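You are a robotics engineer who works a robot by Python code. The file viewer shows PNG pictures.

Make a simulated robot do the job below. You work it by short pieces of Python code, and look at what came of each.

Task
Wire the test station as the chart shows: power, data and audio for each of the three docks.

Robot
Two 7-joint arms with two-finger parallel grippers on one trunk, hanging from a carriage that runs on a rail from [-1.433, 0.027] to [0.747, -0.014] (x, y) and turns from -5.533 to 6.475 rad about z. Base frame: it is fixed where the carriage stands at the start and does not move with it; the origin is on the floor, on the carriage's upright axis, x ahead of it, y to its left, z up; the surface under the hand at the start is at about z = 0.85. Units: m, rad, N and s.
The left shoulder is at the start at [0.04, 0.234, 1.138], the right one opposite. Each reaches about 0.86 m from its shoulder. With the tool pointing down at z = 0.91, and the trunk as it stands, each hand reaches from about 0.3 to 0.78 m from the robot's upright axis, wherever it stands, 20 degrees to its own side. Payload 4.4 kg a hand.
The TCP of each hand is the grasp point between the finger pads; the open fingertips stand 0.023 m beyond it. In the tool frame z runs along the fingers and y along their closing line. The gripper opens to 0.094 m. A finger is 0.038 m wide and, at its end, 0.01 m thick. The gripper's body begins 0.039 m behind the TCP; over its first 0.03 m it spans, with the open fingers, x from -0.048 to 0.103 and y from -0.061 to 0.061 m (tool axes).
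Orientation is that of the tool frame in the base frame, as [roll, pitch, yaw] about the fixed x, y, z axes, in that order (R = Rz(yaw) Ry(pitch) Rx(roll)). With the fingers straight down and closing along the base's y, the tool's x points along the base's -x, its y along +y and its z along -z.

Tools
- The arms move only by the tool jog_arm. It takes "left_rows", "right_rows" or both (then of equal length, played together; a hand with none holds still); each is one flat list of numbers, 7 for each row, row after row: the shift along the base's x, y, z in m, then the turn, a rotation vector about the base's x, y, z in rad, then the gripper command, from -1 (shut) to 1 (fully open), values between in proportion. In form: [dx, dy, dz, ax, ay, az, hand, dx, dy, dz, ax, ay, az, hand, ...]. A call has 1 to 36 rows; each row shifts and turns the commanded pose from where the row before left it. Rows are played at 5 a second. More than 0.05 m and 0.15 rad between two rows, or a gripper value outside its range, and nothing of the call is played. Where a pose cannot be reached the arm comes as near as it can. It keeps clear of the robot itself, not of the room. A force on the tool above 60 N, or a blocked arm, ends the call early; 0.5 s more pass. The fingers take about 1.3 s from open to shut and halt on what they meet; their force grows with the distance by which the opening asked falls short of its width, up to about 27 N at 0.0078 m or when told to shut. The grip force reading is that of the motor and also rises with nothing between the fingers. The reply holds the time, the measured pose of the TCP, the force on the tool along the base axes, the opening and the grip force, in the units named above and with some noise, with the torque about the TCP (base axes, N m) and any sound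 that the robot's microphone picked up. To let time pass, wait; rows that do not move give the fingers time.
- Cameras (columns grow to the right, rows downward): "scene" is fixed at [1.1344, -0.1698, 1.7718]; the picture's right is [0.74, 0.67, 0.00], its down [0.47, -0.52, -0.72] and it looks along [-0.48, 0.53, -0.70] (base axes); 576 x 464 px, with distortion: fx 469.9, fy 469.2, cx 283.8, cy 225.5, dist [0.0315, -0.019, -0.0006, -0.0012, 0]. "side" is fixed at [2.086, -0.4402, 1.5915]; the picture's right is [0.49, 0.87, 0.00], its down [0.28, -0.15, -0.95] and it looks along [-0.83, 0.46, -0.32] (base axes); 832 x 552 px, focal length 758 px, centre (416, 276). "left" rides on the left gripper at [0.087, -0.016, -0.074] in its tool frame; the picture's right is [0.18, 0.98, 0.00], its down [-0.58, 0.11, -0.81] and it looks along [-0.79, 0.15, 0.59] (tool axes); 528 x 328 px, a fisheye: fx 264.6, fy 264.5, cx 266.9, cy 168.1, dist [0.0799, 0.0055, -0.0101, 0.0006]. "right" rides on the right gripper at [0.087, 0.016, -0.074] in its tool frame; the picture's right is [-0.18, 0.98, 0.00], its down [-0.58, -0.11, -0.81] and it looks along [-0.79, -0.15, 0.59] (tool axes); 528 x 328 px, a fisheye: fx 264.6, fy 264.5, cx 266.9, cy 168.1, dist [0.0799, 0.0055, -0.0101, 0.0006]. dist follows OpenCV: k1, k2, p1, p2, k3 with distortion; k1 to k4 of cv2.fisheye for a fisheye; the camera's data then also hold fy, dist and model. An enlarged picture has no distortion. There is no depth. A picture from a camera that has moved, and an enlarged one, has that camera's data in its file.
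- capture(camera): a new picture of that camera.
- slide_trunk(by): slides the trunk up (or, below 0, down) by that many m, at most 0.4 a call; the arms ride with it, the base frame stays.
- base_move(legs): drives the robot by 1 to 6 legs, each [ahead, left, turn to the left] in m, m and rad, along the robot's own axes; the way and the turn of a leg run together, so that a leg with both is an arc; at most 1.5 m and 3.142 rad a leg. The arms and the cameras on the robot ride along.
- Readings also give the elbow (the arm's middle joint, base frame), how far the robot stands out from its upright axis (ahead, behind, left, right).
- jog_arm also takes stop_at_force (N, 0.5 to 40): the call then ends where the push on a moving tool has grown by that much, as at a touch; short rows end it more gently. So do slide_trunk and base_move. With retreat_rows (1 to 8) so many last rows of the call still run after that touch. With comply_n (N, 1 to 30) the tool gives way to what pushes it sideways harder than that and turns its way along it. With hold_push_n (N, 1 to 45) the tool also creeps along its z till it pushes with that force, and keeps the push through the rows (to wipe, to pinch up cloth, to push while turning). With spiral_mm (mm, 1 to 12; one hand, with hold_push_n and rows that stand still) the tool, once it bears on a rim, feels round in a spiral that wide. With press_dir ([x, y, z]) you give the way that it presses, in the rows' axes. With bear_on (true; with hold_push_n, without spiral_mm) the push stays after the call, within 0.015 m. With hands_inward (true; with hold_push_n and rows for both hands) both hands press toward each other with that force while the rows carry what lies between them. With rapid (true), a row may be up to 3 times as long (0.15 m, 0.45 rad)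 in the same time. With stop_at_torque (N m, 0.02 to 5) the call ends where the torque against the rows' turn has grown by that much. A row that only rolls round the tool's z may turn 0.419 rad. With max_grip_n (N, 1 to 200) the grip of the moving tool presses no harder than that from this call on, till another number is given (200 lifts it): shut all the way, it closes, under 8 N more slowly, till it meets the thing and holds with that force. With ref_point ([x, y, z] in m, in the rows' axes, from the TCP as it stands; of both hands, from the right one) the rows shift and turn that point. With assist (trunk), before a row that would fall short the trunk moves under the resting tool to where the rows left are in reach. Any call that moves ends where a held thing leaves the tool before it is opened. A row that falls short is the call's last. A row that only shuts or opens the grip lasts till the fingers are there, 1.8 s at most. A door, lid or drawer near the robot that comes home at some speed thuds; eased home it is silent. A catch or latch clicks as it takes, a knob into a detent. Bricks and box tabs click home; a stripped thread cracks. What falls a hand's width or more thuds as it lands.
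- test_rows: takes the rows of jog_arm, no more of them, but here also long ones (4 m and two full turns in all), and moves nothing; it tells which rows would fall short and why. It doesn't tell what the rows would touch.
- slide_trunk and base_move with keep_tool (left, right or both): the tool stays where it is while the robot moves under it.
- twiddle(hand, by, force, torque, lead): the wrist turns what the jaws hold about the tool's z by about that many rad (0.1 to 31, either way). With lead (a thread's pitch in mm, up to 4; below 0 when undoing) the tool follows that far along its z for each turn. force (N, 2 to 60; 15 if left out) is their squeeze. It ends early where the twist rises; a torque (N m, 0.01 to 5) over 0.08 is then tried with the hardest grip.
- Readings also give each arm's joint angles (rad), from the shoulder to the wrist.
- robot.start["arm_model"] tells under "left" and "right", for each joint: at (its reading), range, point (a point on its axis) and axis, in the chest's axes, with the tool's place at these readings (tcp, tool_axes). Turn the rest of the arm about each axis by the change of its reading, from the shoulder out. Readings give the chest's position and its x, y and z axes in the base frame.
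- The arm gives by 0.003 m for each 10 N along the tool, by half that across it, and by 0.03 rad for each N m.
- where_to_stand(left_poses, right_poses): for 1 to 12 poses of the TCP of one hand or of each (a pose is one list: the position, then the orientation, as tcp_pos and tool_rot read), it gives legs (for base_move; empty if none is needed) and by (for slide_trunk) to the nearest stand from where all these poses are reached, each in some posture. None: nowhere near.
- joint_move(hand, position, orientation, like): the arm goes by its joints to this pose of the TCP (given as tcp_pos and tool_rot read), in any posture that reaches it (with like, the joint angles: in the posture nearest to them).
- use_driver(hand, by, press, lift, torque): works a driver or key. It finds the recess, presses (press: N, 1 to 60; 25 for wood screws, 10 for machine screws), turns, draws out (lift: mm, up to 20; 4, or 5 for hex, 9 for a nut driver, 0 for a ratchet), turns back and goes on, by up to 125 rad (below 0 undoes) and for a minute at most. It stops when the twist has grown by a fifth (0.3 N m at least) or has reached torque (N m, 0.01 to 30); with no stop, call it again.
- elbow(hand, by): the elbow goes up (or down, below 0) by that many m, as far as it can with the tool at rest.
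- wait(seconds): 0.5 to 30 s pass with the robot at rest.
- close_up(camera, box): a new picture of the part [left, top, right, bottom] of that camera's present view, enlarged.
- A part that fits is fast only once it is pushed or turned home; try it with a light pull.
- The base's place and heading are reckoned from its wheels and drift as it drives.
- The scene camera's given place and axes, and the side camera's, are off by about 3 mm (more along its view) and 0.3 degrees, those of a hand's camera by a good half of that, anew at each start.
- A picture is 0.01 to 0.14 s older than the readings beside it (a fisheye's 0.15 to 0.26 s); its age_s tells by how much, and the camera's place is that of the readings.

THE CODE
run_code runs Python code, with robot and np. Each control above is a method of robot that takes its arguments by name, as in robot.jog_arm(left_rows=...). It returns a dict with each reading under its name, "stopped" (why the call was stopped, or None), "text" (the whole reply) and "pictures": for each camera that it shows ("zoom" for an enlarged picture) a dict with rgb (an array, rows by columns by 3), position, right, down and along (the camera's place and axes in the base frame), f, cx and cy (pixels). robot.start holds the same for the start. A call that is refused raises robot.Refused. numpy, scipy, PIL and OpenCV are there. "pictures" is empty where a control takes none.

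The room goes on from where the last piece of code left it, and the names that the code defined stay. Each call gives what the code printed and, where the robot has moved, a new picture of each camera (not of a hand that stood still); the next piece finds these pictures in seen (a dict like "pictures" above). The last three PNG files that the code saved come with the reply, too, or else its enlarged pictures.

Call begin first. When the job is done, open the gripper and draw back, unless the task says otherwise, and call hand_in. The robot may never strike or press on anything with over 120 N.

Request:
begin()

```text
The code runs in /workdir/runs/start0.
time_s: 0.0
left_tcp_pos: [0.3301, 0.3998, 1.258]
left_tool_rot: [-3.141, 0.001, -3.141]
left_contact_force: [0.2, -0.5, 0.4]
left_wrist_torque: [0.02, 0.02, 0.01]
left_width: 0.094
left_gripper_force: 0.0
left_joint angles: [0.12, 2.145, 0.344, 1.988, 2.292, -1.714, 0.539]
left_elbow: [0.0438, 0.5439, 1.3507]
right_tcp_pos: [0.5481, 0.0421, 1.2731]
right_tool_rot: [3.141, 0.0, 3.141]
right_contact_force: [0.1, 0.3, 0.1]
right_wrist_torque: [0.01, 0.05, 0.02]
right_width: 0.0942
right_gripper_force: 0.0
right_joint angles: [1.97, -0.017, -1.295, 0.948, -1.377, 2.011, -2.073]
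right_elbow: [0.3797, -0.1977, 1.2902]
trunk travel left (down, up): [-0.275, 0.495]
robot x, y, heading: [0.0031, 0.0008, -0.004]
stands out: [0.602, 0.094, 0.627, 0.296]
chest position: [0.0, 0.0008, 1.1367]
chest axes: [[1.0, 0.0, 0.0], [0.0, 1.0, 0.0], [0.0, 0.0, 1.0]]
at 0 s; pictures: scene, right, left, side
```

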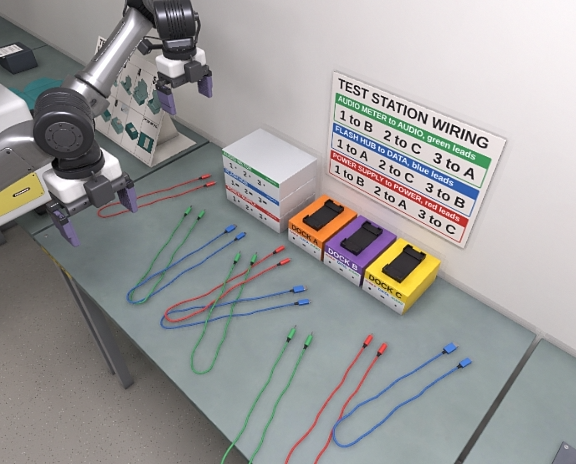

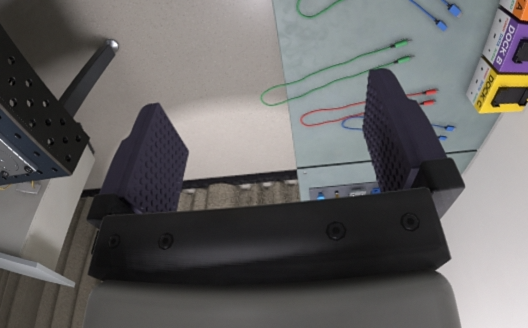

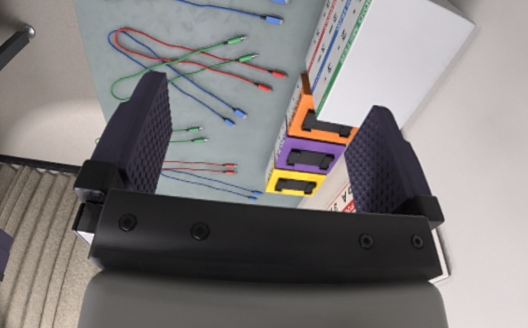

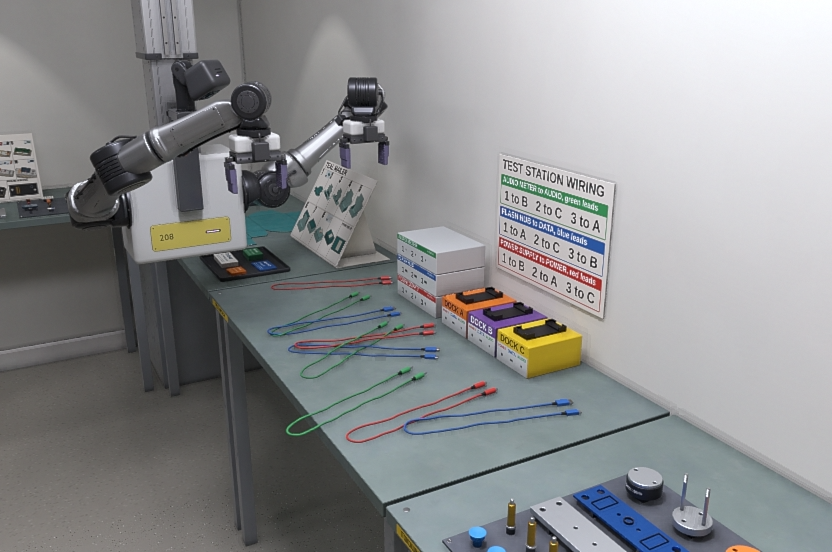

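```python
import numpy as np
from PIL import Image
print(robot.start.keys())
print(robot.start['arm_model'])
for k,v in robot.start['pictures'].items():
    print(k,{a:b for a,b in v.items() if a!='rgb'})
r=robot.close_up(camera='scene',box=[320,60,520,260]); Image.fromarray(r['pictures']['zoom']['rgb']).save('a.png'); print(r['pictures']['zoom']['rgb'].shape)
r=robot.close_up(camera='scene',box=[210,130,330,250]); Image.fromarray(r['pictures']['zoom']['rgb']).save('b.png')
r=robot.close_up(camera='scene',box=[280,190,440,330]); Image.fromarray(r['pictures']['zoom']['rgb']).save('c.png')
```

```text
dict_keys(['stopped', 'text', 'time_s', 'left_tcp_pos', 'left_tool_rot', 'left_contact_force', 'left_wrist_torque', 'left_width', 'left_gripper_force', 'left_joint angles', 'left_elbow', 'right_tcp_pos', 'right_tool_rot', 'right_contact_force', 'right_wrist_torque', 'right_width', 'right_gripper_force', 'right_joint angles', 'right_elbow', 'trunk travel left (down, up)', 'robot x, y, heading', 'stands out', 'chest position', 'chest axes', 'pictures', 'arm_model'])
{'left': {'at': [0.12095, 2.14553, 0.3447, 1.98706, 2.29179, -1.71426, 0.53931], 'range': [[-1.15192, 2.96706], [-0.40143, 2.56563], [-2.56563, 2.56563], [0.03491, 2.51327], [-2.86234, 2.86234], [-2.00713, 2.00713], [-3.00197, 3.00197]], 'point': [[0.04, 0.1614, 0.0], [0.04, 0.2344, 0.0], [0.0326, 0.3286, 0.0607], [0.0436, 0.5429, 0.2145], [0.1416, 0.5118, 0.2498], [0.3297, 0.3995, 0.2815], [0.3297, 0.3995, 0.2265]], 'axis': [[0.0, -1.0, 0.0], [0.9927, 0.0, 0.1207], [0.0656, -0.8393, -0.5397], [0.4307, 0.5117, -0.7434], [-0.8498, 0.5074, -0.1431], [-0.5126, -0.8586, -0.0001], [-0.0003, 0.0, 1.0]], 'slides': [False, False, False, False, False, False, False], 'tcp': [0.3297, 0.3994, 0.1195], 'tool_axes': [[-1.0, -0.0011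, -0.0003], [-0.0011, 1.0, 0.0], [0.0003, 0.0, -1.0]]}, 'right': {'at': [1.97083, -0.01833, -1.29503, 0.94841, -1.37654, 2.00992, -2.07415], 'range': [[-1.15192, 2.96706], [-0.40143, 2.56563], [-2.56563, 2.56563], [0.03491, 2.51327], [-2.86234, 2.86234], [-2.00713, 2.00713], [-3.00197, 3.00197]], 'point': [[0.04, -0.1614, 0.0], [0.04, -0.2343, 0.0], [0.1435, -0.2323, 0.0438], [0.381, -0.1974, 0.1535], [0.4522, -0.132, 0.2032], [0.5491, 0.0434, 0.2973], [0.5491, 0.0434, 0.2423]], 'axis': [[0.0, -1.0, 0.0], [0.3895, 0.0, -0.921], [0.9209, 0.0183, 0.3894], [-0.3702, -0.2722, 0.8882], [0.4375, 0.7923, 0.4252], [-0.8755, 0.4832, 0.0005], [-0.0005, 0.0002, -1.0]], 'slides': [False, False, False, False, False, False, False], 'tcp': [0.549, 0.0435, 0.1353], 'tool_axes': [[-1.0, 0.001, 0.0005], [0.001, 1.0, 0.0002], [-0.0005, 0.0002, -1.0]]}}
scene {'position': array([ 1.1344, -0.1698,  1.7718]), 'right': array([0.7428, 0.6695, 0.    ]), 'down': array([ 0.4662, -0.5171, -0.7178]), 'along': array([-0.4806,  0.5332, -0.6962]), 'f': 469.9, 'cx': 283.8, 'cy': 225.5, 'fy': 469.2, 'dist': array([ 0.0315, -0.019 , -0.0006, -0.0012,  0.    ]), 'model': 'radial', 'age_s': 0.077}
right {'position': array([0.462 , 0.0607, 1.3476]), 'right': array([1.848e-01, 9.828e-01, 6.000e-04]), 'down': array([ 0.5818, -0.1098,  0.8059]), 'along': array([ 0.7921, -0.1485, -0.592 ]), 'f': 264.6, 'cx': 266.9, 'cy': 168.1, 'fy': 264.5, 'dist': array([ 0.0799,  0.0055, -0.0101,  0.0006]), 'model': 'fisheye', 'age_s': 0.191}
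left {'position': array([0.2445, 0.3818, 1.3322]), 'right': array([-1.840e-01,  9.829e-01, -6.000e-04]), 'down': array([0.5804, 0.1091, 0.807 ]), 'along': array([ 0.7933,  0.1481, -0.5905]), 'f': 264.6, 'cx': 266.9, 'cy': 168.1, 'fy': 264.5, 'dist': array([ 0.0799,  0.0055, -0.0101,  0.0006]), 'model': 'fisheye', 'age_s': 0.219}
side {'position': array([ 2.086 , -0.4402,  1.5915]), 'right': array([0.4887, 0.8725, 0.    ]), 'down': array([ 0.2759, -0.1546, -0.9487]), 'along': array([-0.8277,  0.4636, -0.3163]), 'f': 758.3, 'cx': 416.0, 'cy': 276.0, 'age_s': 0.058}
(461, 576, 3)
at 0 s; pictures: a.png, b.png, c.png
```

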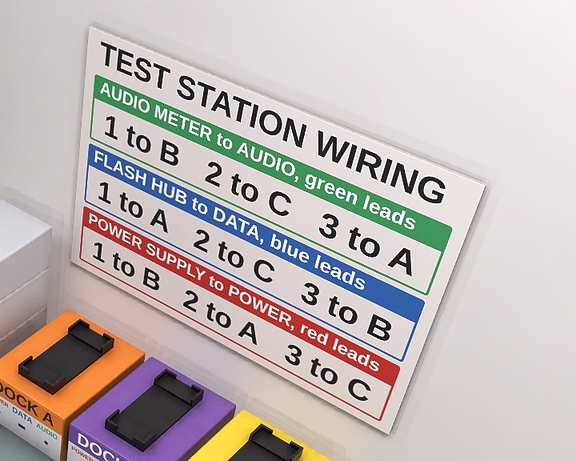

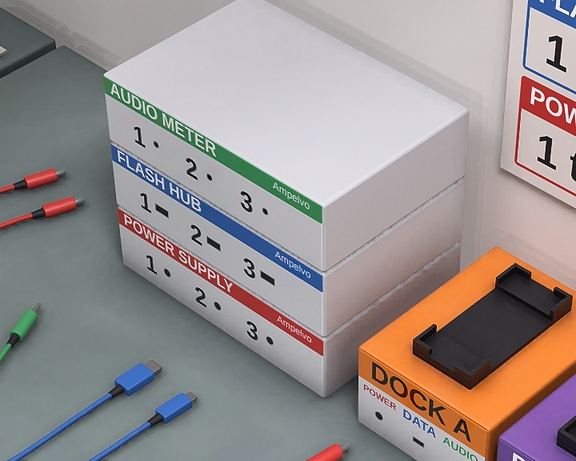

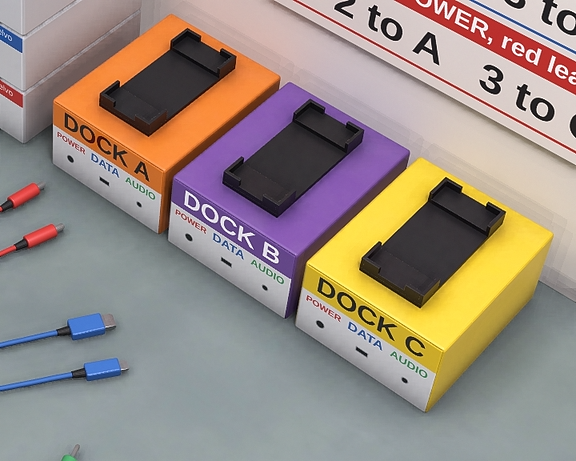

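```python
import cv2
from scipy.spatial.transform import Rotation as Rot
def ray(cam,u,v):
    f=cam['f']; fy=cam.get('fy',f)
    K=np.array([[f,0,cam['cx']],[0,fy,cam['cy']],[0,0,1.]])
    p=np.array([[[u,v]]],float)
    m=cam.get('model')
    if m=='fisheye': x,y=cv2.fisheye.undistortPoints(p,K,np.array(cam['dist'],float))[0,0]
    elif m=='radial': x,y=cv2.undistortPoints(p,K,np.array(cam['dist'],float))[0,0]
    else: x,y=(u-cam['cx'])/f,(v-cam['cy'])/fy
    d=x*np.array(cam['right'])+y*np.array(cam['down'])+np.array(cam['along'])
    return np.array(cam['position'],float),d/np.linalg.norm(d)
def proj(cam,P):
    P=np.atleast_2d(np.array(P,float))-cam['position']
    Q=np.stack([P@cam['right'],P@cam['down'],P@cam['along']],1)
    f=cam['f']; fy=cam.get('fy',f)
    K=np.array([[f,0,cam['cx']],[0,fy,cam['cy']],[0,0,1.]])
    m=cam.get('model')
    if m=='fisheye':
        r=np.hypot(Q[:,0],Q[:,1]); th=np.arctan2(r,Q[:,2]); k=cam['dist']
        td=th*(1+k[0]*th**2+k[1]*th**4+k[2]*th**6+k[3]*th**8)
        s=td/np.maximum(r,1e-12)
        o=np.stack([f*Q[:,0]*s+cam['cx'],fy*Q[:,1]*s+cam['cy']],1)
    elif m=='radial':
        o=cv2.projectPoints(Q,np.zeros(3),np.zeros(3),K,np.array(cam['dist'],float))[0][:,0]
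    else: o=np.stack([f*Q[:,0]/Q[:,2]+cam['cx'],fy*Q[:,1]/Q[:,2]+cam['cy']],1)
    return o if len(o)>1 else o[0]
def onplane(cam,u,v,val,ax=2):
    o,d=ray(cam,u,v); return o+d*(val-o[ax])/d[ax]
def tri(obs):
    A=np.zeros((3,3));b=np.zeros(3);rs=[]
    for c,u,v in obs:
        o,d=ray(c,u,v);M=np.eye(3)-np.outer(d,d);A+=M;b+=M@o;rs.append((o,M))
    p=np.linalg.solve(A,b)
    return p,[float(np.linalg.norm(M@(p-o))) for o,M in rs]
def zoom(camera,box,name=None):
    r=robot.close_up(camera=camera,box=[int(x) for x in box]); z=r['pictures']['zoom']
    if name: Image.fromarray(z['rgb']).save(name)
    return z
np.set_printoptions(precision=4,suppress=True,linewidth=150)
S0=robot.start['pictures']
z1=zoom('scene',[90,160,330,350],'a.png')
z2=zoom('scene',[260,300,480,464],'b.png')
z3=zoom('side',[380,215,600,385],'c.png')
print({a:b for a,b in z3.items() if a!='rgb'})
```

```text
{'position': array([ 2.086 , -0.4402,  1.5915]), 'right': array([0.4887, 0.8725, 0.    ]), 'down': array([ 0.2759, -0.1546, -0.9487]), 'along': array([-0.8277,  0.4636, -0.3163]), 'f': 2462.3, 'cx': 175.7, 'cy': 198.1, 'age_s': 0.058}
at 0 s; pictures: a.png, b.png, c.png
```

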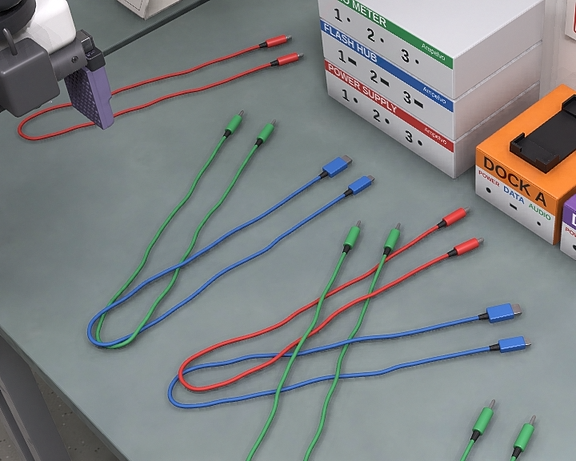

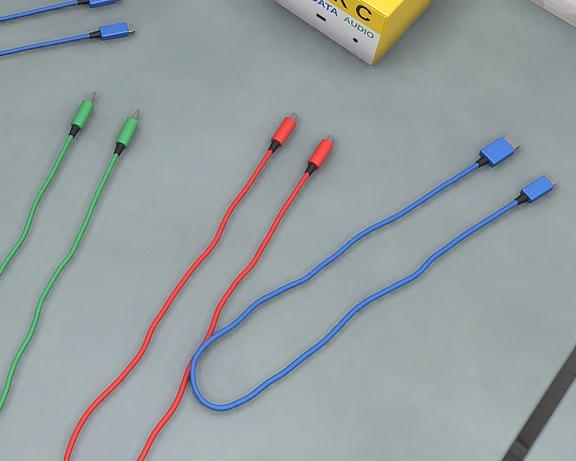

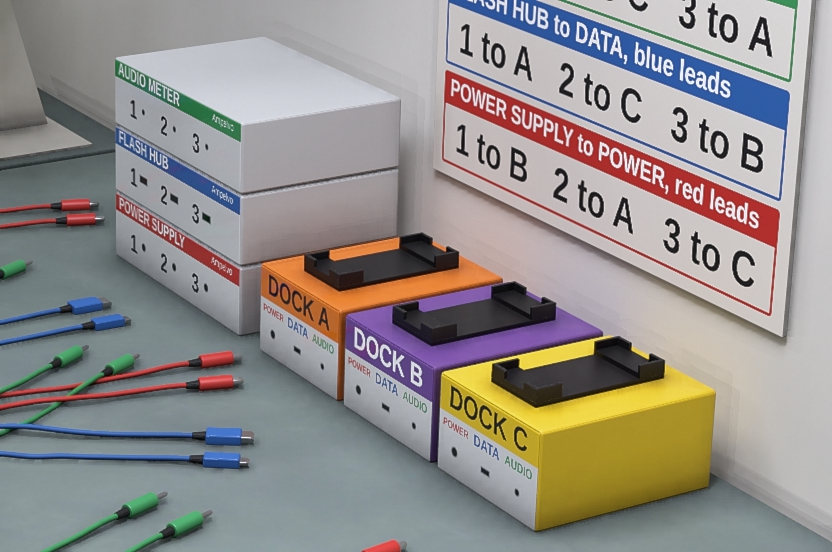

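```python
zb=zoom('scene',[210,130,330,250]); zc=zoom('scene',[280,190,440,330])
pts={'Cp':((zc,320,325),(z3,455,452)),'Cd':((zc,361.5,352),(z3,485,471)),'Ca':((zc,404.5,380.5),(z3,517,492)),
'Bp':((zc,189.5,237.5),(z3,359,393)),'Bd':((zc,226,262),(z3,385,409)),'Ba':((zc,264.5,287),(z3,413,426)),
'Ap':((zc,70.5,159),(z3,273,334)),'Ad':((zc,104.5,181),(z3,297,350)),'Aa':((zc,139,204.5),(z3,321,367)),
'a1':((zb,155.5,144.5),(z3,144,114)),'a2':((zb,209,176.5),(z3,174,131)),'a3':((zb,265,210.5),(z3,206,147)),
'd1':((zb,162,210),(z3,144,181)),'d2':((zb,214,243),(z3,174,199)),'d3':((zb,268,278),(z3,206,218)),
'p1':((zb,167,272),(z3,144,248)),'p2':((zb,217,306),(z3,174,268)),'p3':((zb,269.5,341),(z3,207,288)),
'stackTR':((zb,323,208),(z3,241,124)),'stackBR':((zb,327,398),(z3,241,334)),'stackTL':((zb,104,74),(z3,115,59)),
'CBR':((zc,426,411),(z3,536,531)),'CTR':((zc,441,346),(z3,540,434))}
rough={}
for k,o in pts.items():
    p,e=tri(o); rough[k]=p; print(k,p,np.array(e))
```

```text
Cp [0.8194 0.488  0.8856] [0.0025 0.0025]
Cd [0.8553 0.4873 0.8858] [0.0025 0.0025]
Ca [0.8913 0.4873 0.8849] [0.0025 0.0025]
Bp [0.6966 0.4907 0.8844] [0.0013 0.0013]
Bd [0.7326 0.4892 0.8854] [0.0015 0.0015]
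Ba [0.7686 0.4886 0.886 ] [0.0017 0.0017]
Ap [0.5774 0.4892 0.8899] [0.0016 0.0016]
Ad [0.6127 0.4892 0.8891] [0.0014 0.0014]
Aa [0.6483 0.4885 0.8881] [0.0012 0.0012]
a1 [0.3672 0.4912 1.0126] [0.0012 0.0012]
a2 [0.4194 0.4908 1.0119] [0.0008 0.0008]
a3 [0.474  0.4891 1.0133] [0.001 0.001]
d1 [0.368  0.4908 0.9547] [0.0009 0.0009]
d2 [0.4213 0.4898 0.9546] [0.0008 0.0008]
d3 [0.4746 0.489  0.9541] [0.001 0.001]
p1 [0.3669 0.4912 0.895 ] [0.0008 0.0008]
p2 [0.4199 0.4904 0.894 ] [0.001 0.001]
p3 [0.4732 0.4903 0.8935] [0.0017 0.0017]
stackTR [0.5283 0.488  1.0462] [0.0018 0.0018]
stackBR [0.528  0.4903 0.8727] [0.0014 0.0014]
stackTL [0.3194 0.4905 1.0488] [0.0004 0.0004]
CBR [0.9111 0.4897 0.8643] [0.0021 0.0021]
CTR [0.9071 0.4925 0.9323] [0.0018 0.0018]
at 0 s; pictures: 008_zoom.png, 009_zoom.png
```

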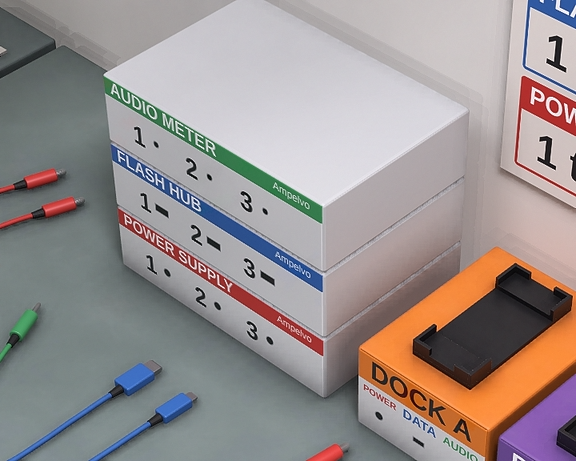

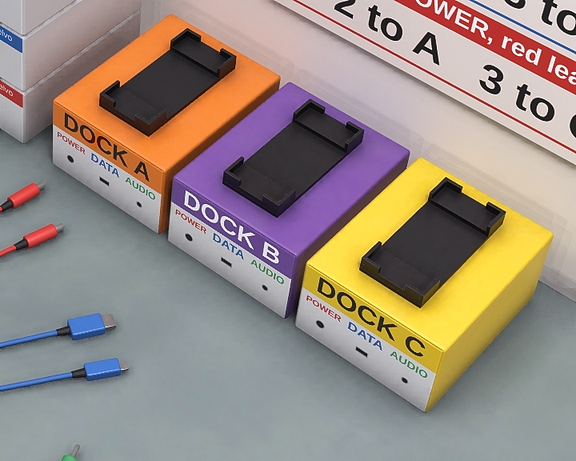

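```python
def projN(cam,P):
    P=np.asarray(P,float).reshape(-1,3)-cam['position']
    X=P@cam['right'];Y=P@cam['down'];Z=P@cam['along']
    f=cam['f']; fy=cam.get('fy',f); m=cam.get('model')
    if m=='fisheye':
        r=np.hypot(X,Y); th=np.arctan2(r,Z); k=cam['dist']
        td=th*(1+k[0]*th**2+k[1]*th**4+k[2]*th**6+k[3]*th**8); s=td/np.maximum(r,1e-12)
        u=f*X*s+cam['cx'];v=fy*Y*s+cam['cy']; u[th>1.45]=-1e4
    else:
        x=X/Z;y=Y/Z
        if m=='radial':
            k=cam['dist'];r2=x*x+y*y;g=1+k[0]*r2+k[1]*r2**2+k[4]*r2**3
            x,y=x*g+2*k[2]*x*y+k[3]*(r2+2*x*x),y*g+k[2]*(r2+2*y*y)+2*k[3]*x*y
        u=f*x+cam['cx'];v=fy*y+cam['cy']; u[Z<=0]=-1e4
    return u,v
def rect(cam,O,U,V,w,h):
    # pixel (i,j) -> O+i*U+j*V
    I,J=np.meshgrid(np.arange(w),np.arange(h))
    P=np.array(O)+I[...,None]*np.array(U)+J[...,None]*np.array(V)
    u,v=projN(cam,P)
    return cv2.remap(np.ascontiguousarray(cam['rgb']),u.reshape(h,w).astype(np.float32),v.reshape(h,w).astype(np.float32),cv2.INTER_LINEAR)
def topmap(cams,x0=0.0,x1=1.3,y0=0.0,y1=0.72,z=0.866,res=0.001,grid=0.1):
    w=int(round((x1-x0)/res));h=int(round((y1-y0)/res));out=np.zeros((h,w,3),np.uint8)
    for c in cams:
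        im=rect(c,[x0,y1,z],[res,0,0],[0,-res,0],w,h)
        cc=dict(c);cc['rgb']=np.full(c['rgb'].shape,255,np.uint8)
        m=rect(cc,[x0,y1,z],[res,0,0],[0,-res,0],w,h)[...,0]==255
        out[m]=im[m]
    if grid:
        for x in np.arange(np.ceil(x0/grid-1e-6)*grid,x1,grid):
            i=int(round((x-x0)/res)); cv2.line(out,(i,h-8),(i,h),(255,255,0),1);cv2.putText(out,'%.2f'%x,(i+2,h-10),0,0.4,(255,255,0),1)
            for y in np.arange(np.ceil(y0/grid-1e-6)*grid,y1,grid):
                j=int(round((y1-y)/res)); cv2.drawMarker(out,(i,j),(255,255,0),cv2.MARKER_CROSS,5,1)
        for y in np.arange(np.ceil(y0/grid-1e-6)*grid,y1,grid):
            j=int(round((y1-y)/res)); cv2.putText(out,'%.2f'%y,(2,j-2),0,0.4,(255,255,0),1)
    return out
def save(a,n): Image.fromarray(a).save(n)
def scenetiles():
    return [zoom('scene',b) for b in ([60,150,280,326],[230,170,450,346],[110,288,330,464],[300,288,520,464])]
T=scenetiles()
save(topmap([S0['side'],S0['scene']]+T),'a.png')
print(onplane(S0['scene'],535,335,0.86),onplane(S0['side'],668,413,0.86),onplane(S0['side'],385,505,0.86),onplane(S0['side'],213,292,0.86))
```

```text
[1.1579 0.6429 0.86  ] [1.1629 0.6482 0.86  ] [1.1584 0.0224 0.86  ] [0.0138 0.053  0.86  ]
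at 0 s; pictures: a.png
```

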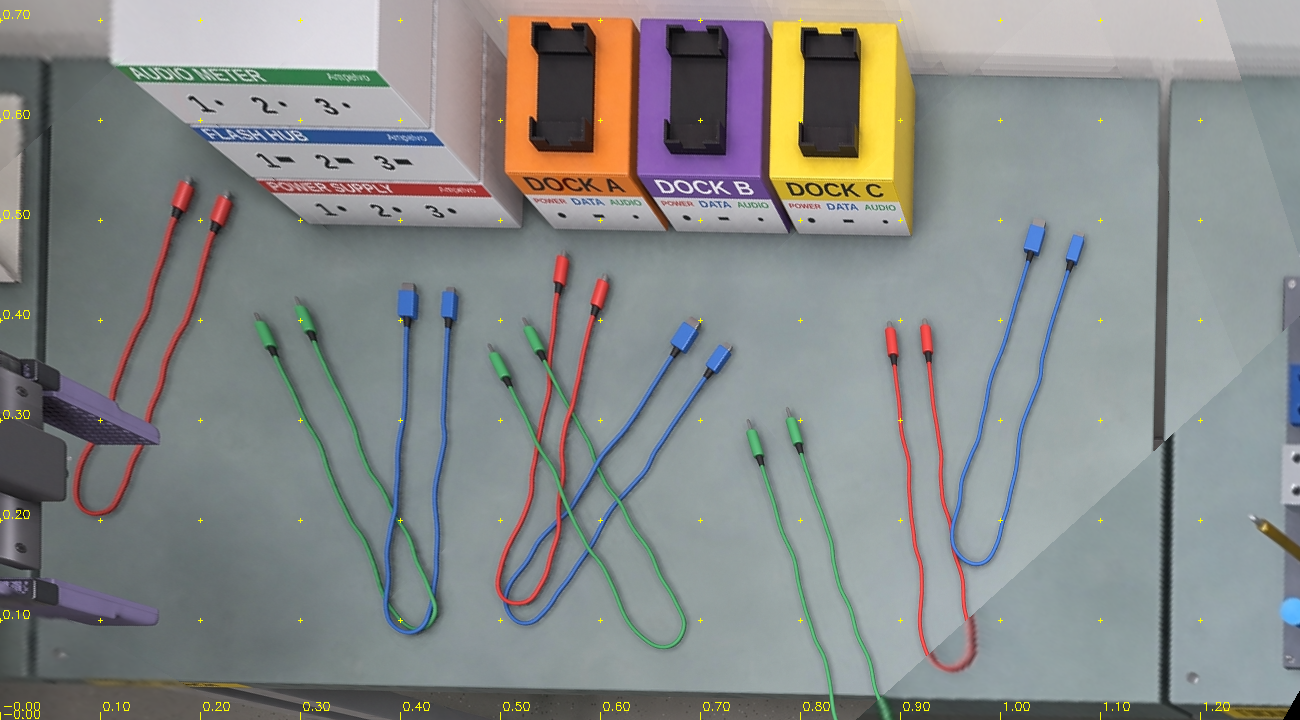

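```python
ST={}
def upd(r):
    for k,v in r.items():
        if k not in('pictures',): ST[k]=v
    return r
upd(robot.start)
def Rof(h): return Rot.from_euler('xyz',ST[h+'_tool_rot']).as_matrix()
def Pof(h): return np.array(ST[h+'_tcp_pos'],float)
def show(h=None):
    for hh in ([h] if h else ['left','right']):
        print(hh,Pof(hh),np.array(ST[hh+'_tool_rot']),'F',ST[hh+'_contact_force'],'w',ST[hh+'_width'],'g',ST[hh+'_gripper_force'],'q',ST[hh+'_joint angles'],'el',ST[hh+'_elbow'])
    print('t',ST['time_s'],'stopped',ST['stopped'])
n=8
L=[0.03/n,-0.17/n,0,0,0,0,1]*n; Rr=[-0.19/n,-0.27/n,0,0,0,0,1]*n
print(robot.test_rows(left_rows=L,right_rows=Rr)['text'])
r=upd(robot.jog_arm(left_rows=L,right_rows=Rr)); print(r['text'])
```

```text
every row is in reach
time_s: 2.1
left_tcp_pos: [0.36, 0.2288, 1.2547]
left_tool_rot: [3.14, 0.001, -3.141]
left_contact_force: [0.3, -0.2, -1.3]
left_wrist_torque: [-0.02, 0.01, 0.02]
left_width: 0.094
left_gripper_force: 0.2
left_joint angles: [-0.284, 2.395, 0.826, 2.023, 2.435, -1.522, 0.901]
left_elbow: [0.1423, 0.4742, 1.4079]
right_tcp_pos: [0.3598, -0.227, 1.2735]
right_tool_rot: [3.14, -0.001, 3.141]
right_contact_force: [0.4, -0.2, -0.4]
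right_wrist_torque: [0.0, 0.0, -0.01]
right_width: 0.0942
right_gripper_force: 0.1
right_joint angles: [2.327, 0.883, -1.58, 1.986, -0.878, 1.876, -1.929]
right_elbow: [0.2308, -0.5052, 1.3185]
left joints allow a turn about the tool's z of: [4.189, -2.269]
right joints allow a turn about the tool's z of: [5.236, -1.047]
trunk travel left (down, up): [-0.275, 0.495]
robot x, y, heading: [0.0031, 0.0008, -0.004]
stands out: [0.415, 0.094, 0.553, 0.571]
chest position: [-0.0001, 0.0008, 1.1369]
chest axes: [[1.0, 0.0002, -0.0001], [-0.0002, 1.0, 0.0], [0.0001, 0.0, 1.0]]
at 2 s; pictures: scene, right, left, side
```

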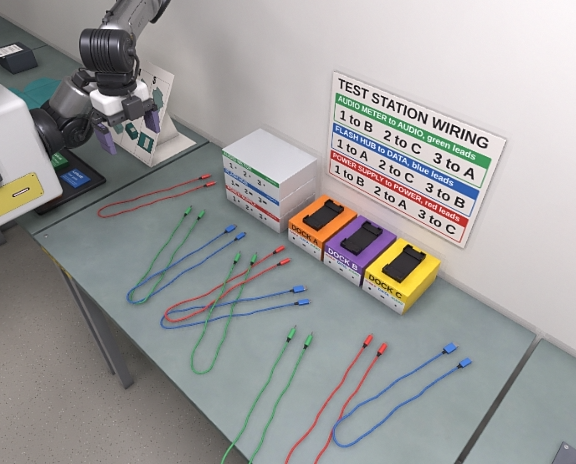

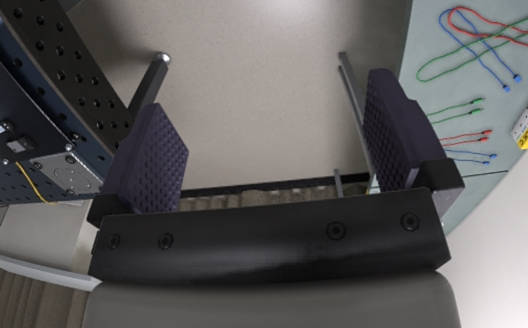

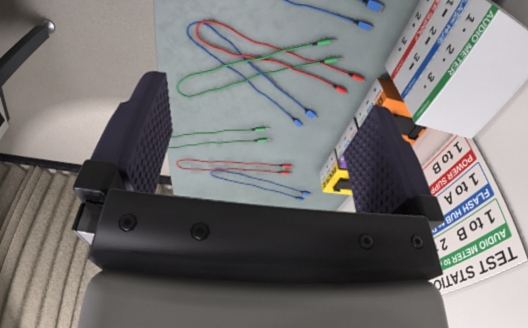

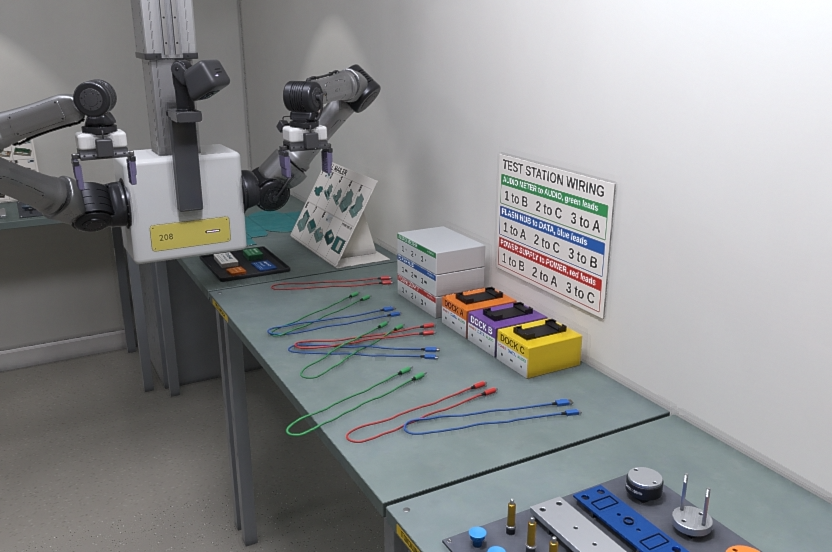

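```python
print(tri([(seen['scene'],165,71),(seen['side'],377,180)]))
print(tri([(seen['scene'],152,166),(seen['side'],336,267)]))
print(onplane(seen['side'],135,263,0.09,0),onplane(seen['side'],246,249,0.09,0))
print(onplane(seen['right'],130,130,0.85),onplane(seen['right'],20,30,0.85))
```

```text
(array([-0.0211,  0.5919,  1.1233]), [0.008010838282952251, 0.008010838282952373])
(array([0.0405, 0.4289, 0.885 ]), [0.0035382033495534727, 0.0035382033495536384])
[ 0.09   -0.1587  1.0006] [0.09   0.1362 0.9961]
[ 0.6873 -0.6802  0.85  ] [ 0.3175 -0.7826  0.85  ]
at 2 s; pictures: none, as the robot has not moved
```

```python
r=upd(robot.base_move(legs=[[0,0,np.pi/2-0.015],[0,-0.60,0]])); print(r['text'])
```

```text
time_s: 9.4
left_tcp_pos: [0.3709, 0.3505, 1.257]
left_tool_rot: [-3.141, 0.0, -1.574]
left_contact_force: [-0.1, 0.5, -0.5]
left_wrist_torque: [0.02, -0.02, 0.0]
left_width: 0.094
left_gripper_force: 0.1
left_joint angles: [-0.284, 2.395, 0.824, 2.023, 2.435, -1.522, 0.901]
left_elbow: [0.1256, 0.1323, 1.4108]
right_tcp_pos: [0.8269, 0.3475, 1.2721]
right_tool_rot: [-3.142, 0.0, -1.577]
right_contact_force: [0.4, -0.5, 0.3]
right_wrist_torque: [0.0, -0.01, -0.01]
right_width: 0.0942
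right_gripper_force: 0.0
right_joint angles: [2.327, 0.881, -1.58, 1.984, -0.876, 1.878, -1.927]
right_elbow: [1.1027, 0.2159, 1.3173]
trunk travel left (down, up): [-0.275, 0.495]
robot x, y, heading: [0.5984, -0.0091, 1.564]
stands out: [0.415, 0.094, 0.553, 0.571]
chest position: [0.5988, -0.0112, 1.1388]
chest axes: [[0.0067, 1.0, 0.0002], [-1.0, 0.0067, 0.0003], [0.0003, -0.0002, 1.0]]
at 9 s; pictures: scene, right, left, side
```

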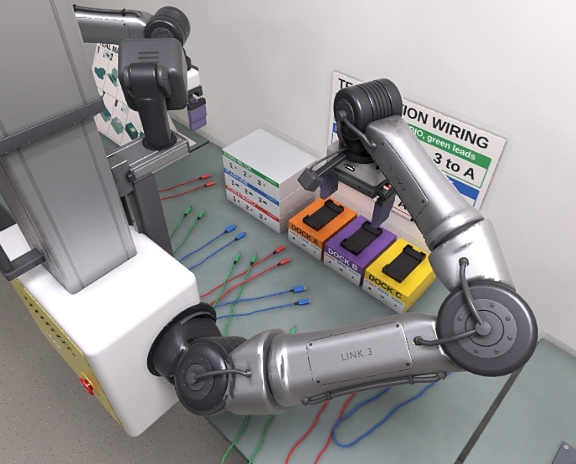

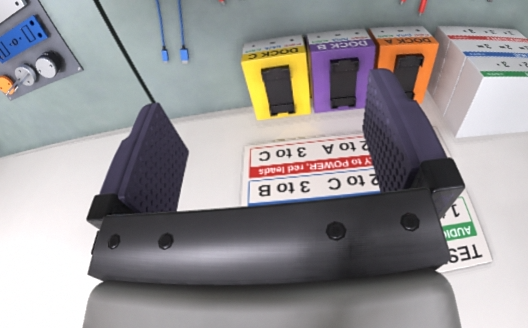

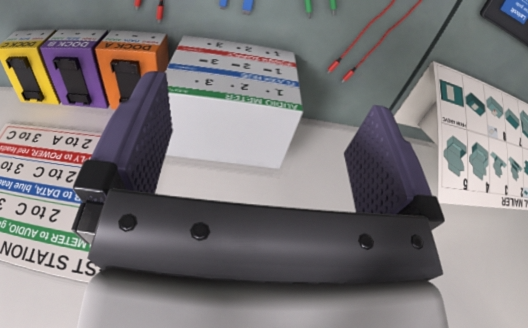

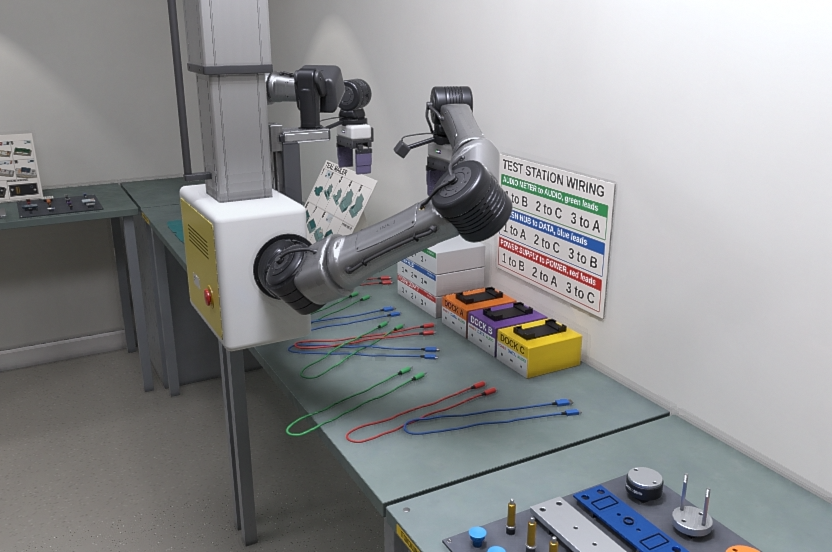

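```python
GR={'left':1.0,'right':1.0}
def RT(tilt=0,yaw=0,roll=0):
    R0=np.array([[0,-1,0],[-1,0,0],[0,0,-1.]]).T
    return Rot.from_euler('z',yaw,degrees=True).as_matrix()@Rot.from_euler('y',roll,degrees=True).as_matrix()@Rot.from_euler('x',tilt,degrees=True).as_matrix()@R0
def mkrows(h,way,step=0.035,astep=0.12,P0=None,R0=None):
    P=Pof(h) if P0 is None else P0; R=Rof(h) if R0 is None else R0; rows=[]
    for (p,Rn) in way:
        p=P if p is None else np.array(p,float); Rn=R if Rn is None else Rn
        d=p-P; rv=Rot.from_matrix(Rn@R.T).as_rotvec()
        n=int(max(1,np.ceil(np.linalg.norm(d)/step),np.ceil(np.linalg.norm(rv)/astep)))
        rows+=[list(d/n)+list(rv/n)+[GR[h]]]*n; P=p;R=Rn
    return rows
def flat(rows): return [float(x) for r in rows for x in r]
def test(h,way):
    rows=mkrows(h,way,step=0.08,astep=0.3)
    return robot.test_rows(**{h+'_rows':flat(rows[:36])})['text']
def go(h,way,step=0.035,astep=0.12,check=True,**kw):
    rows=mkrows(h,way,step,astep)
    while rows:
        c,rows=rows[:36],rows[36:]
        if check:
            t=robot.test_rows(**{h+'_rows':flat(c)})['text']
            if 'every row is in reach' not in t: raise RuntimeError(t)
        r=upd(robot.jog_arm(**{h+'_rows':flat(c)},**kw))
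        if r['stopped']: print('STOP',r['stopped']); break
    return r
A=[]
for i in range(12):
    r=upd(robot.wait(seconds=0.5)); A.append(np.r_[r['left_tcp_pos'],r['left_tool_rot'][1:],r['right_tcp_pos'],r['right_tool_rot'][1:],r['left_contact_force'],r['robot x, y, heading']])
A=np.array(A);print(A.mean(0));print(A.std(0))
for i in range(4):
    r=robot.capture(camera='left'); c=r['pictures']['left']; print(c['position'],c['right'],c['along'],list(r.keys()) if i==0 else '')
for h,x in(('left',0.42),('right',0.73)):
    print(test(h,[([x,0.38,1.0],RT(30)),([x,0.45,0.9],RT(30))]))
```

```text
[ 0.3725  0.3503  1.2577  0.     -1.574   0.8273  0.3471  1.2728  0.     -1.577  -0.2333  0.0583 -0.2417  0.5988 -0.0091  1.564 ]
[0.     0.     0.     0.     0.     0.     0.     0.     0.     0.     0.5088 0.3278 0.5751 0.     0.     0.    ]
[0.3886 0.2636 1.3306] [-0.9836 -0.1799  0.0006] [-0.1455  0.7936 -0.5908] ['stopped', 'text', 'taken', 'pictures']
[0.3886 0.2636 1.3306] [-0.9836 -0.1799  0.0006] [-0.1455  0.7936 -0.5908] 
[0.3886 0.2636 1.3306] [-0.9836 -0.1799  0.0006] [-0.1455  0.7936 -0.5908] 
[0.3886 0.2636 1.3306] [-0.9836 -0.1799  0.0006] [-0.1455  0.7936 -0.5908] 
left hand would fall short: row 4 (row 4: joint 4 at its end (1 is at the shoulder); short by 0.02 m and 0.035 rad; another posture of the arm reaches the last pose; with assist the robot looks for a place from which the rows are in reach)
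every row is in reach
at 15 s; pictures: scene, side
```

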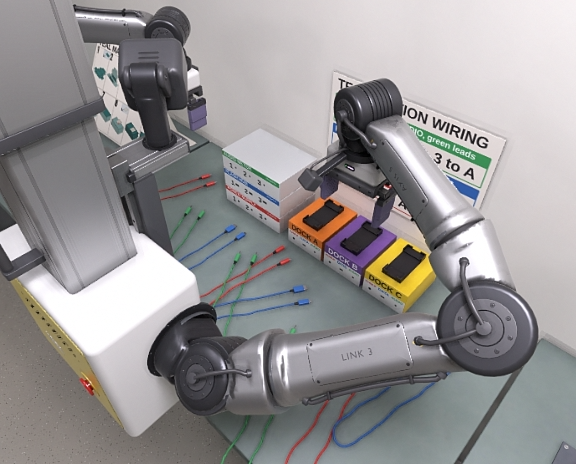

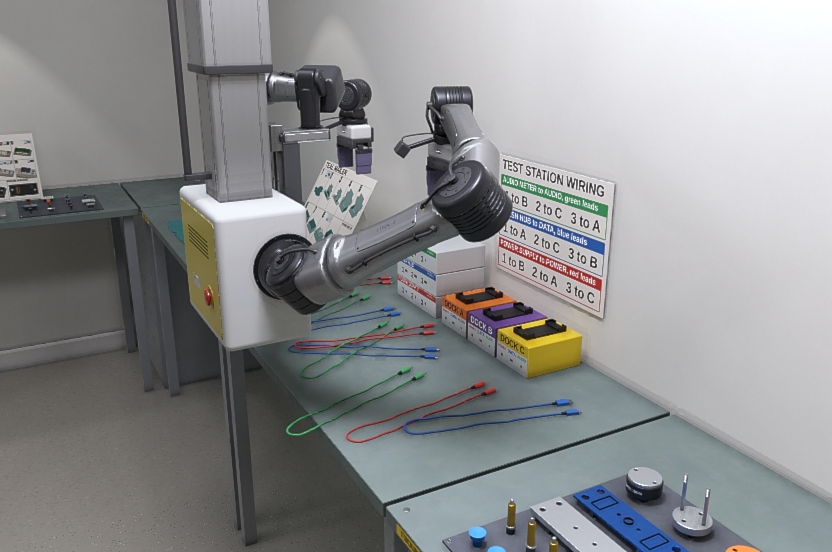

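```python
r=upd(robot.slide_trunk(by=0.15)); r=upd(robot.wait(seconds=1)); show()
for h in('left','right'):
    for x in (0.2,0.37,0.47,0.6,0.73,0.89,1.05):
        x0=Pof(h)[0]
        print(h,x,test(h,[([x0,0.38,1.12],RT(30)),([x,0.38,1.0],RT(30)),([x,0.36,0.89],RT(30)),([x,0.46,0.9],RT(30))])[:150])
```

```text
left [0.372  0.3504 1.4074] [-3.141  0.    -1.574] F [0.2, -0.2, -0.3] w 0.094 g 0.1 q [-0.283, 2.396, 0.824, 2.023, 2.436, -1.522, 0.899] el [0.1247, 0.1339, 1.5601]
right [0.8272 0.3479 1.4225] [-3.142  0.    -1.577] F [0.3, -0.2, 0.1] w 0.0942 g 0.1 q [2.327, 0.881, -1.58, 1.986, -0.876, 1.878, -1.927] el [1.1038, 0.2126, 1.4674]
t 18.9 stopped None
left 0.2 left hand would fall short: row 4, 5, 9, 10, 11 (row 4: joint 4 at its end (1 is at the shoulder); short by 0.047 m and 0.087 rad; another posture of 
left 0.37 left hand would fall short: row 4, 5, 7, 8, 9, 10 (row 4: joint 4 at its end (1 is at the shoulder); short by 0.047 m and 0.087 rad; another posture o
left 0.47 left hand would fall short: row 4, 5, 6, 7, 8, 9, 10 (row 4: joint 4 at its end (1 is at the shoulder); short by 0.047 m and 0.087 rad; another postur
left 0.6 left hand would fall short: row 4, 5, 6, 7, 8, 9, 10, 11, 12 (row 4: joint 4 at its end (1 is at the shoulder); short by 0.047 m and 0.087 rad; anothe
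left 0.73 left hand would fall short: row 4, 5, 6, 7, 8, 9, 10, 11, 12, 13 (row 4: joint 4 at its end (1 is at the shoulder); short by 0.047 m and 0.087 rad; an
left 0.89 left hand would fall short: row 4, 5, 6, 7, 8, 9, 10, 11, 12, 13, 14, 15 (row 4: joint 4 at its end (1 is at the shoulder); short by 0.047 m and 0.087
left 1.05 left hand would fall short: row 4, 5, 6, 7, 8, 9, 10, 11, 12, 13, 14, 15, 16, 17 (row 4: joint 4 at its end (1 is at the shoulder); short by 0.047 m a
right 0.2 right hand would fall short: row 4, 5, 11, 12, 13, 14, 15, 16 (row 4: joint 4 at its end (1 is at the shoulder); short by 0.037 m and 0.07 rad; no cle
right 0.37 right hand would fall short: row 4, 5 (row 4: joint 4 at its end (1 is at the shoulder); short by 0.037 m and 0.07 rad; another posture of the arm rea
right 0.47 right hand would fall short: row 4, 5 (row 4: joint 4 at its end (1 is at the shoulder); short by 0.037 m and 0.07 rad; another posture of the arm rea
right 0.6 right hand would fall short: row 4, 5 (row 4: joint 4 at its end (1 is at the shoulder); short by 0.037 m and 0.07 rad; another posture of the arm rea
right 0.73 right hand would fall short: row 4, 5 (row 4: joint 4 at its end (1 is at the shoulder); short by 0.037 m and 0.07 rad; another posture of the arm rea
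right 0.89 right hand would fall short: row 4, 5 (row 4: joint 4 at its end (1 is at the shoulder); short by 0.037 m and 0.07 rad; another posture of the arm rea
right 1.05 right hand would fall short: row 4, 5 (row 4: joint 4 at its end (1 is at the shoulder); short by 0.037 m and 0.07 rad; another posture of the arm rea
at 19 s; pictures: scene, right, left, side
```

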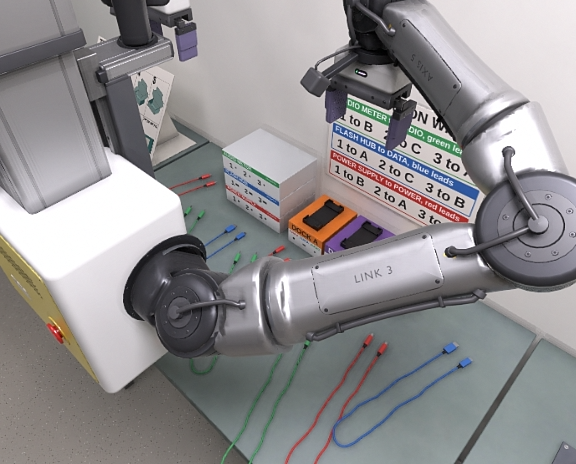

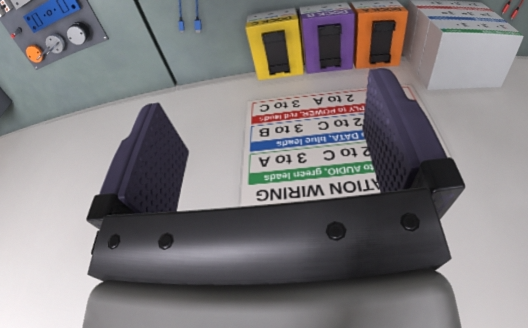

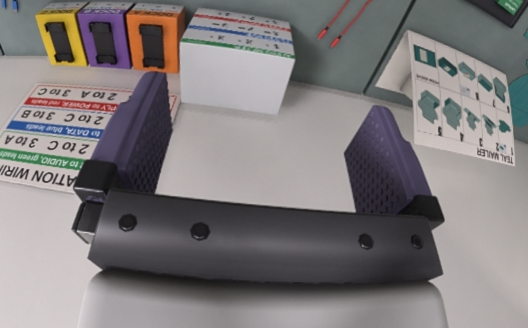

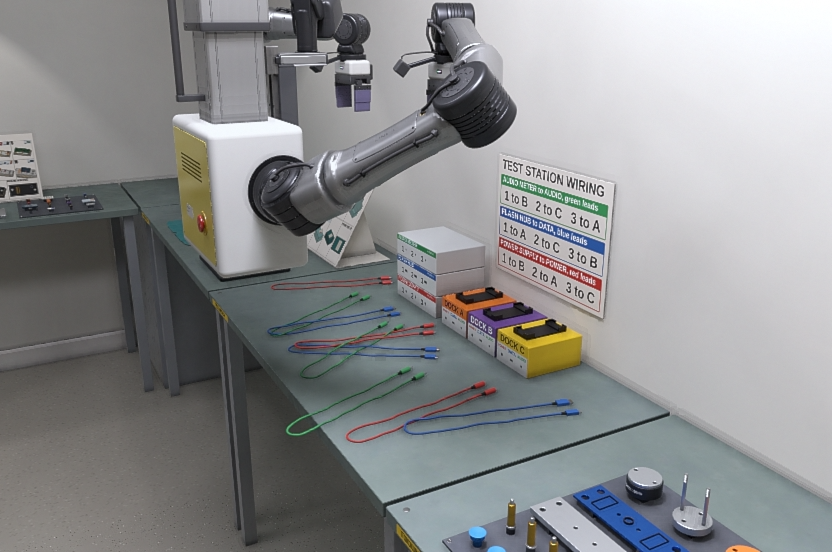

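```python
from scipy.optimize import least_squares
AM=robot.start['arm_model']
def fk(h,q,chest=None,CA=None,allp=False):
    m=AM[h]; R=np.eye(3);t=np.zeros(3);pts=[]
    for i in range(7):
        a=np.array(m['axis'][i]);a=a/np.linalg.norm(a);p=np.array(m['point'][i])
        pts.append(R@p+t)
        Ri=Rot.from_rotvec(a*(q[i]-m['at'][i])).as_matrix()
        t=R@(p-Ri@p)+t;R=R@Ri
    P=R@np.array(m['tcp'])+t; Rt=R@np.array(m['tool_axes']).T
    c=np.array(ST['chest position']) if chest is None else np.array(chest); C=np.array(ST['chest axes']).T if CA is None else CA
    if allp: return C@P+c,C@Rt,[C@p+c for p in pts]
    return C@P+c,C@Rt
for h in('left','right'):
    P,R=fk(h,ST[h+'_joint angles']);print(P-Pof(h),Rot.from_matrix(R@Rof(h).T).as_rotvec())
def iks(h,P,R,chest=None,n=25,seed=0):
    rg=np.array(AM[h]['range']);mid=rg.mean(1);half=(rg[:,1]-rg[:,0])/2;rs=np.random.RandomState(seed);out=[]
    def f(q):
        p,r=fk(h,q,chest);return np.r_[(p-P)*100,Rot.from_matrix(r@R.T).as_rotvec()*30,0.3*((q-mid)/half)**3]
    for k in range(n):
        s=least_squares(f,mid+half*rs.uniform(-.8,.8,7),bounds=(rg[:,0],rg[:,1]),max_nfev=60)
        if np.linalg.norm(s.fun[:6])<0.1 and not any(np.abs(s.x-o).max()<0.3 for o in out): out.append(s.x)
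    return out
ch=[0.5988,-0.011,1.42]
for h,P in(('left',[0.42,0.44,0.92]),('right',[0.75,0.44,0.92])):
    for q in iks(h,np.array(P),RT(30),ch,n=14):
        print(h,np.round(q,2),fk(h,q,ch,allp=True)[2][3])
```

```text
[-0.0001  0.0013 -0.0007] [ 0.0004  0.001  -0.003 ]
[ 0.0001 -0.0003  0.0003] [-0.0001 -0.0009 -0.0007]
left [ 0.25  0.56 -0.87  1.78  0.13 -1.18  0.94] [0.1875 0.1334 1.105 ]
left [ 0.98  0.67 -1.91  1.78 -2.86  1.04 -1.44] [0.1562 0.2856 1.2392]
left [ 0.    0.25 -0.4   1.78 -0.   -1.21  0.47] [0.2854 0.061  1.054 ]
right [ 0.29  0.5  -0.92  1.76  0.1  -1.22  0.97] [0.9911 0.1414 1.0986]
right [ 0.91  0.61 -1.79  1.76 -2.86  1.1  -1.52] [1.0261 0.2766 1.2151]
right [ 0.06  0.26 -0.53  1.76 -0.02 -1.23  0.59] [0.9155 0.077  1.0567]
at 19 s; pictures: none, as the robot has not moved
```

```python
r=upd(robot.slide_trunk(by=0.13)); 
def ik(h,P,R,q0,w=0.3):
    rg=np.array(AM[h]['range']);q0=np.array(q0,float)
    def f(q):
        p,r=fk(h,q);return np.r_[(p-P)*100,Rot.from_matrix(r@R.T).as_rotvec()*30,w*(q-q0)]
    s=least_squares(f,np.clip(q0,rg[:,0]+.01,rg[:,1]-.01),bounds=(rg[:,0],rg[:,1]),max_nfev=100);return s.x,np.linalg.norm(s.fun[:6])
def eul(R): return [float(x) for x in Rot.from_matrix(R).as_euler('xyz')]
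for h,P in(('right',[0.98,0.36,1.16]),('left',[0.24,0.36,1.16])):
    q,e=ik(h,np.array(P),RT(10),[0.6,0.7,-1.4,2.2,0.2,-1.3,1.3]);print(h,q,e)
    q0=np.array(ST[h+'_joint angles'])
    for s in np.linspace(0,1,7):
        p,R,pts=fk(h,q0+(q-q0)*s,allp=True);print('  ',p,pts[3],pts[5])
```

```text
right [ 0.8451  1.4197 -1.1231  2.2768  1.1814 -1.3173  0.8705] 0.007005600190671084
   [0.828  0.3465 1.5533] [1.1039 0.2159 1.5977] [0.828  0.3463 1.7153]
   [0.7574 0.3401 1.5247] [1.1264 0.2306 1.5354] [0.8586 0.3839 1.6435]
   [0.7311 0.3722 1.5426] [1.1466 0.2259 1.4767] [0.8879 0.4037 1.5682]
   [0.7633 0.4527 1.5252] [1.1642 0.2047 1.4277] [0.9154 0.406  1.4943]
   [0.8357 0.5165 1.4227] [1.1791 0.172  1.3926] [0.9402 0.3928 1.4261]
   [0.9156 0.4886 1.2709] [1.191  0.1336 1.3741] [0.962  0.3668 1.3671]
   [0.98 0.36 1.16] [1.2    0.0959 1.3725] [0.98   0.3319 1.3195]
left [ 0.8457  1.3896 -1.1243  2.3138  1.1565 -1.3517  0.9417] 0.006568865081174938
   [0.3726 0.3503 1.5365] [0.1282 0.133  1.6911] [0.3725 0.3503 1.6985]
   [0.2634 0.3611 1.5034] [0.0778 0.0819 1.655 ] [0.2698 0.3464 1.6646]
   [0.1801 0.3546 1.4449] [0.037  0.0458 1.6011] [0.1897 0.3349 1.6054]
   [0.1372 0.3463 1.3673] [0.0081 0.0301 1.5363] [0.1461 0.3265 1.5278]
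   [0.1384 0.3454 1.285 ] [-0.0073  0.0373  1.4694] [0.1442 0.3261 1.4457]
   [0.1772 0.3521 1.2129] [-0.009   0.0661  1.4098] [0.1798 0.3306 1.3735]
   [0.24 0.36 1.16] [0.0022 0.1122 1.3652] [0.24   0.3319 1.3195]
at 21 s; pictures: scene, right, left, side
```

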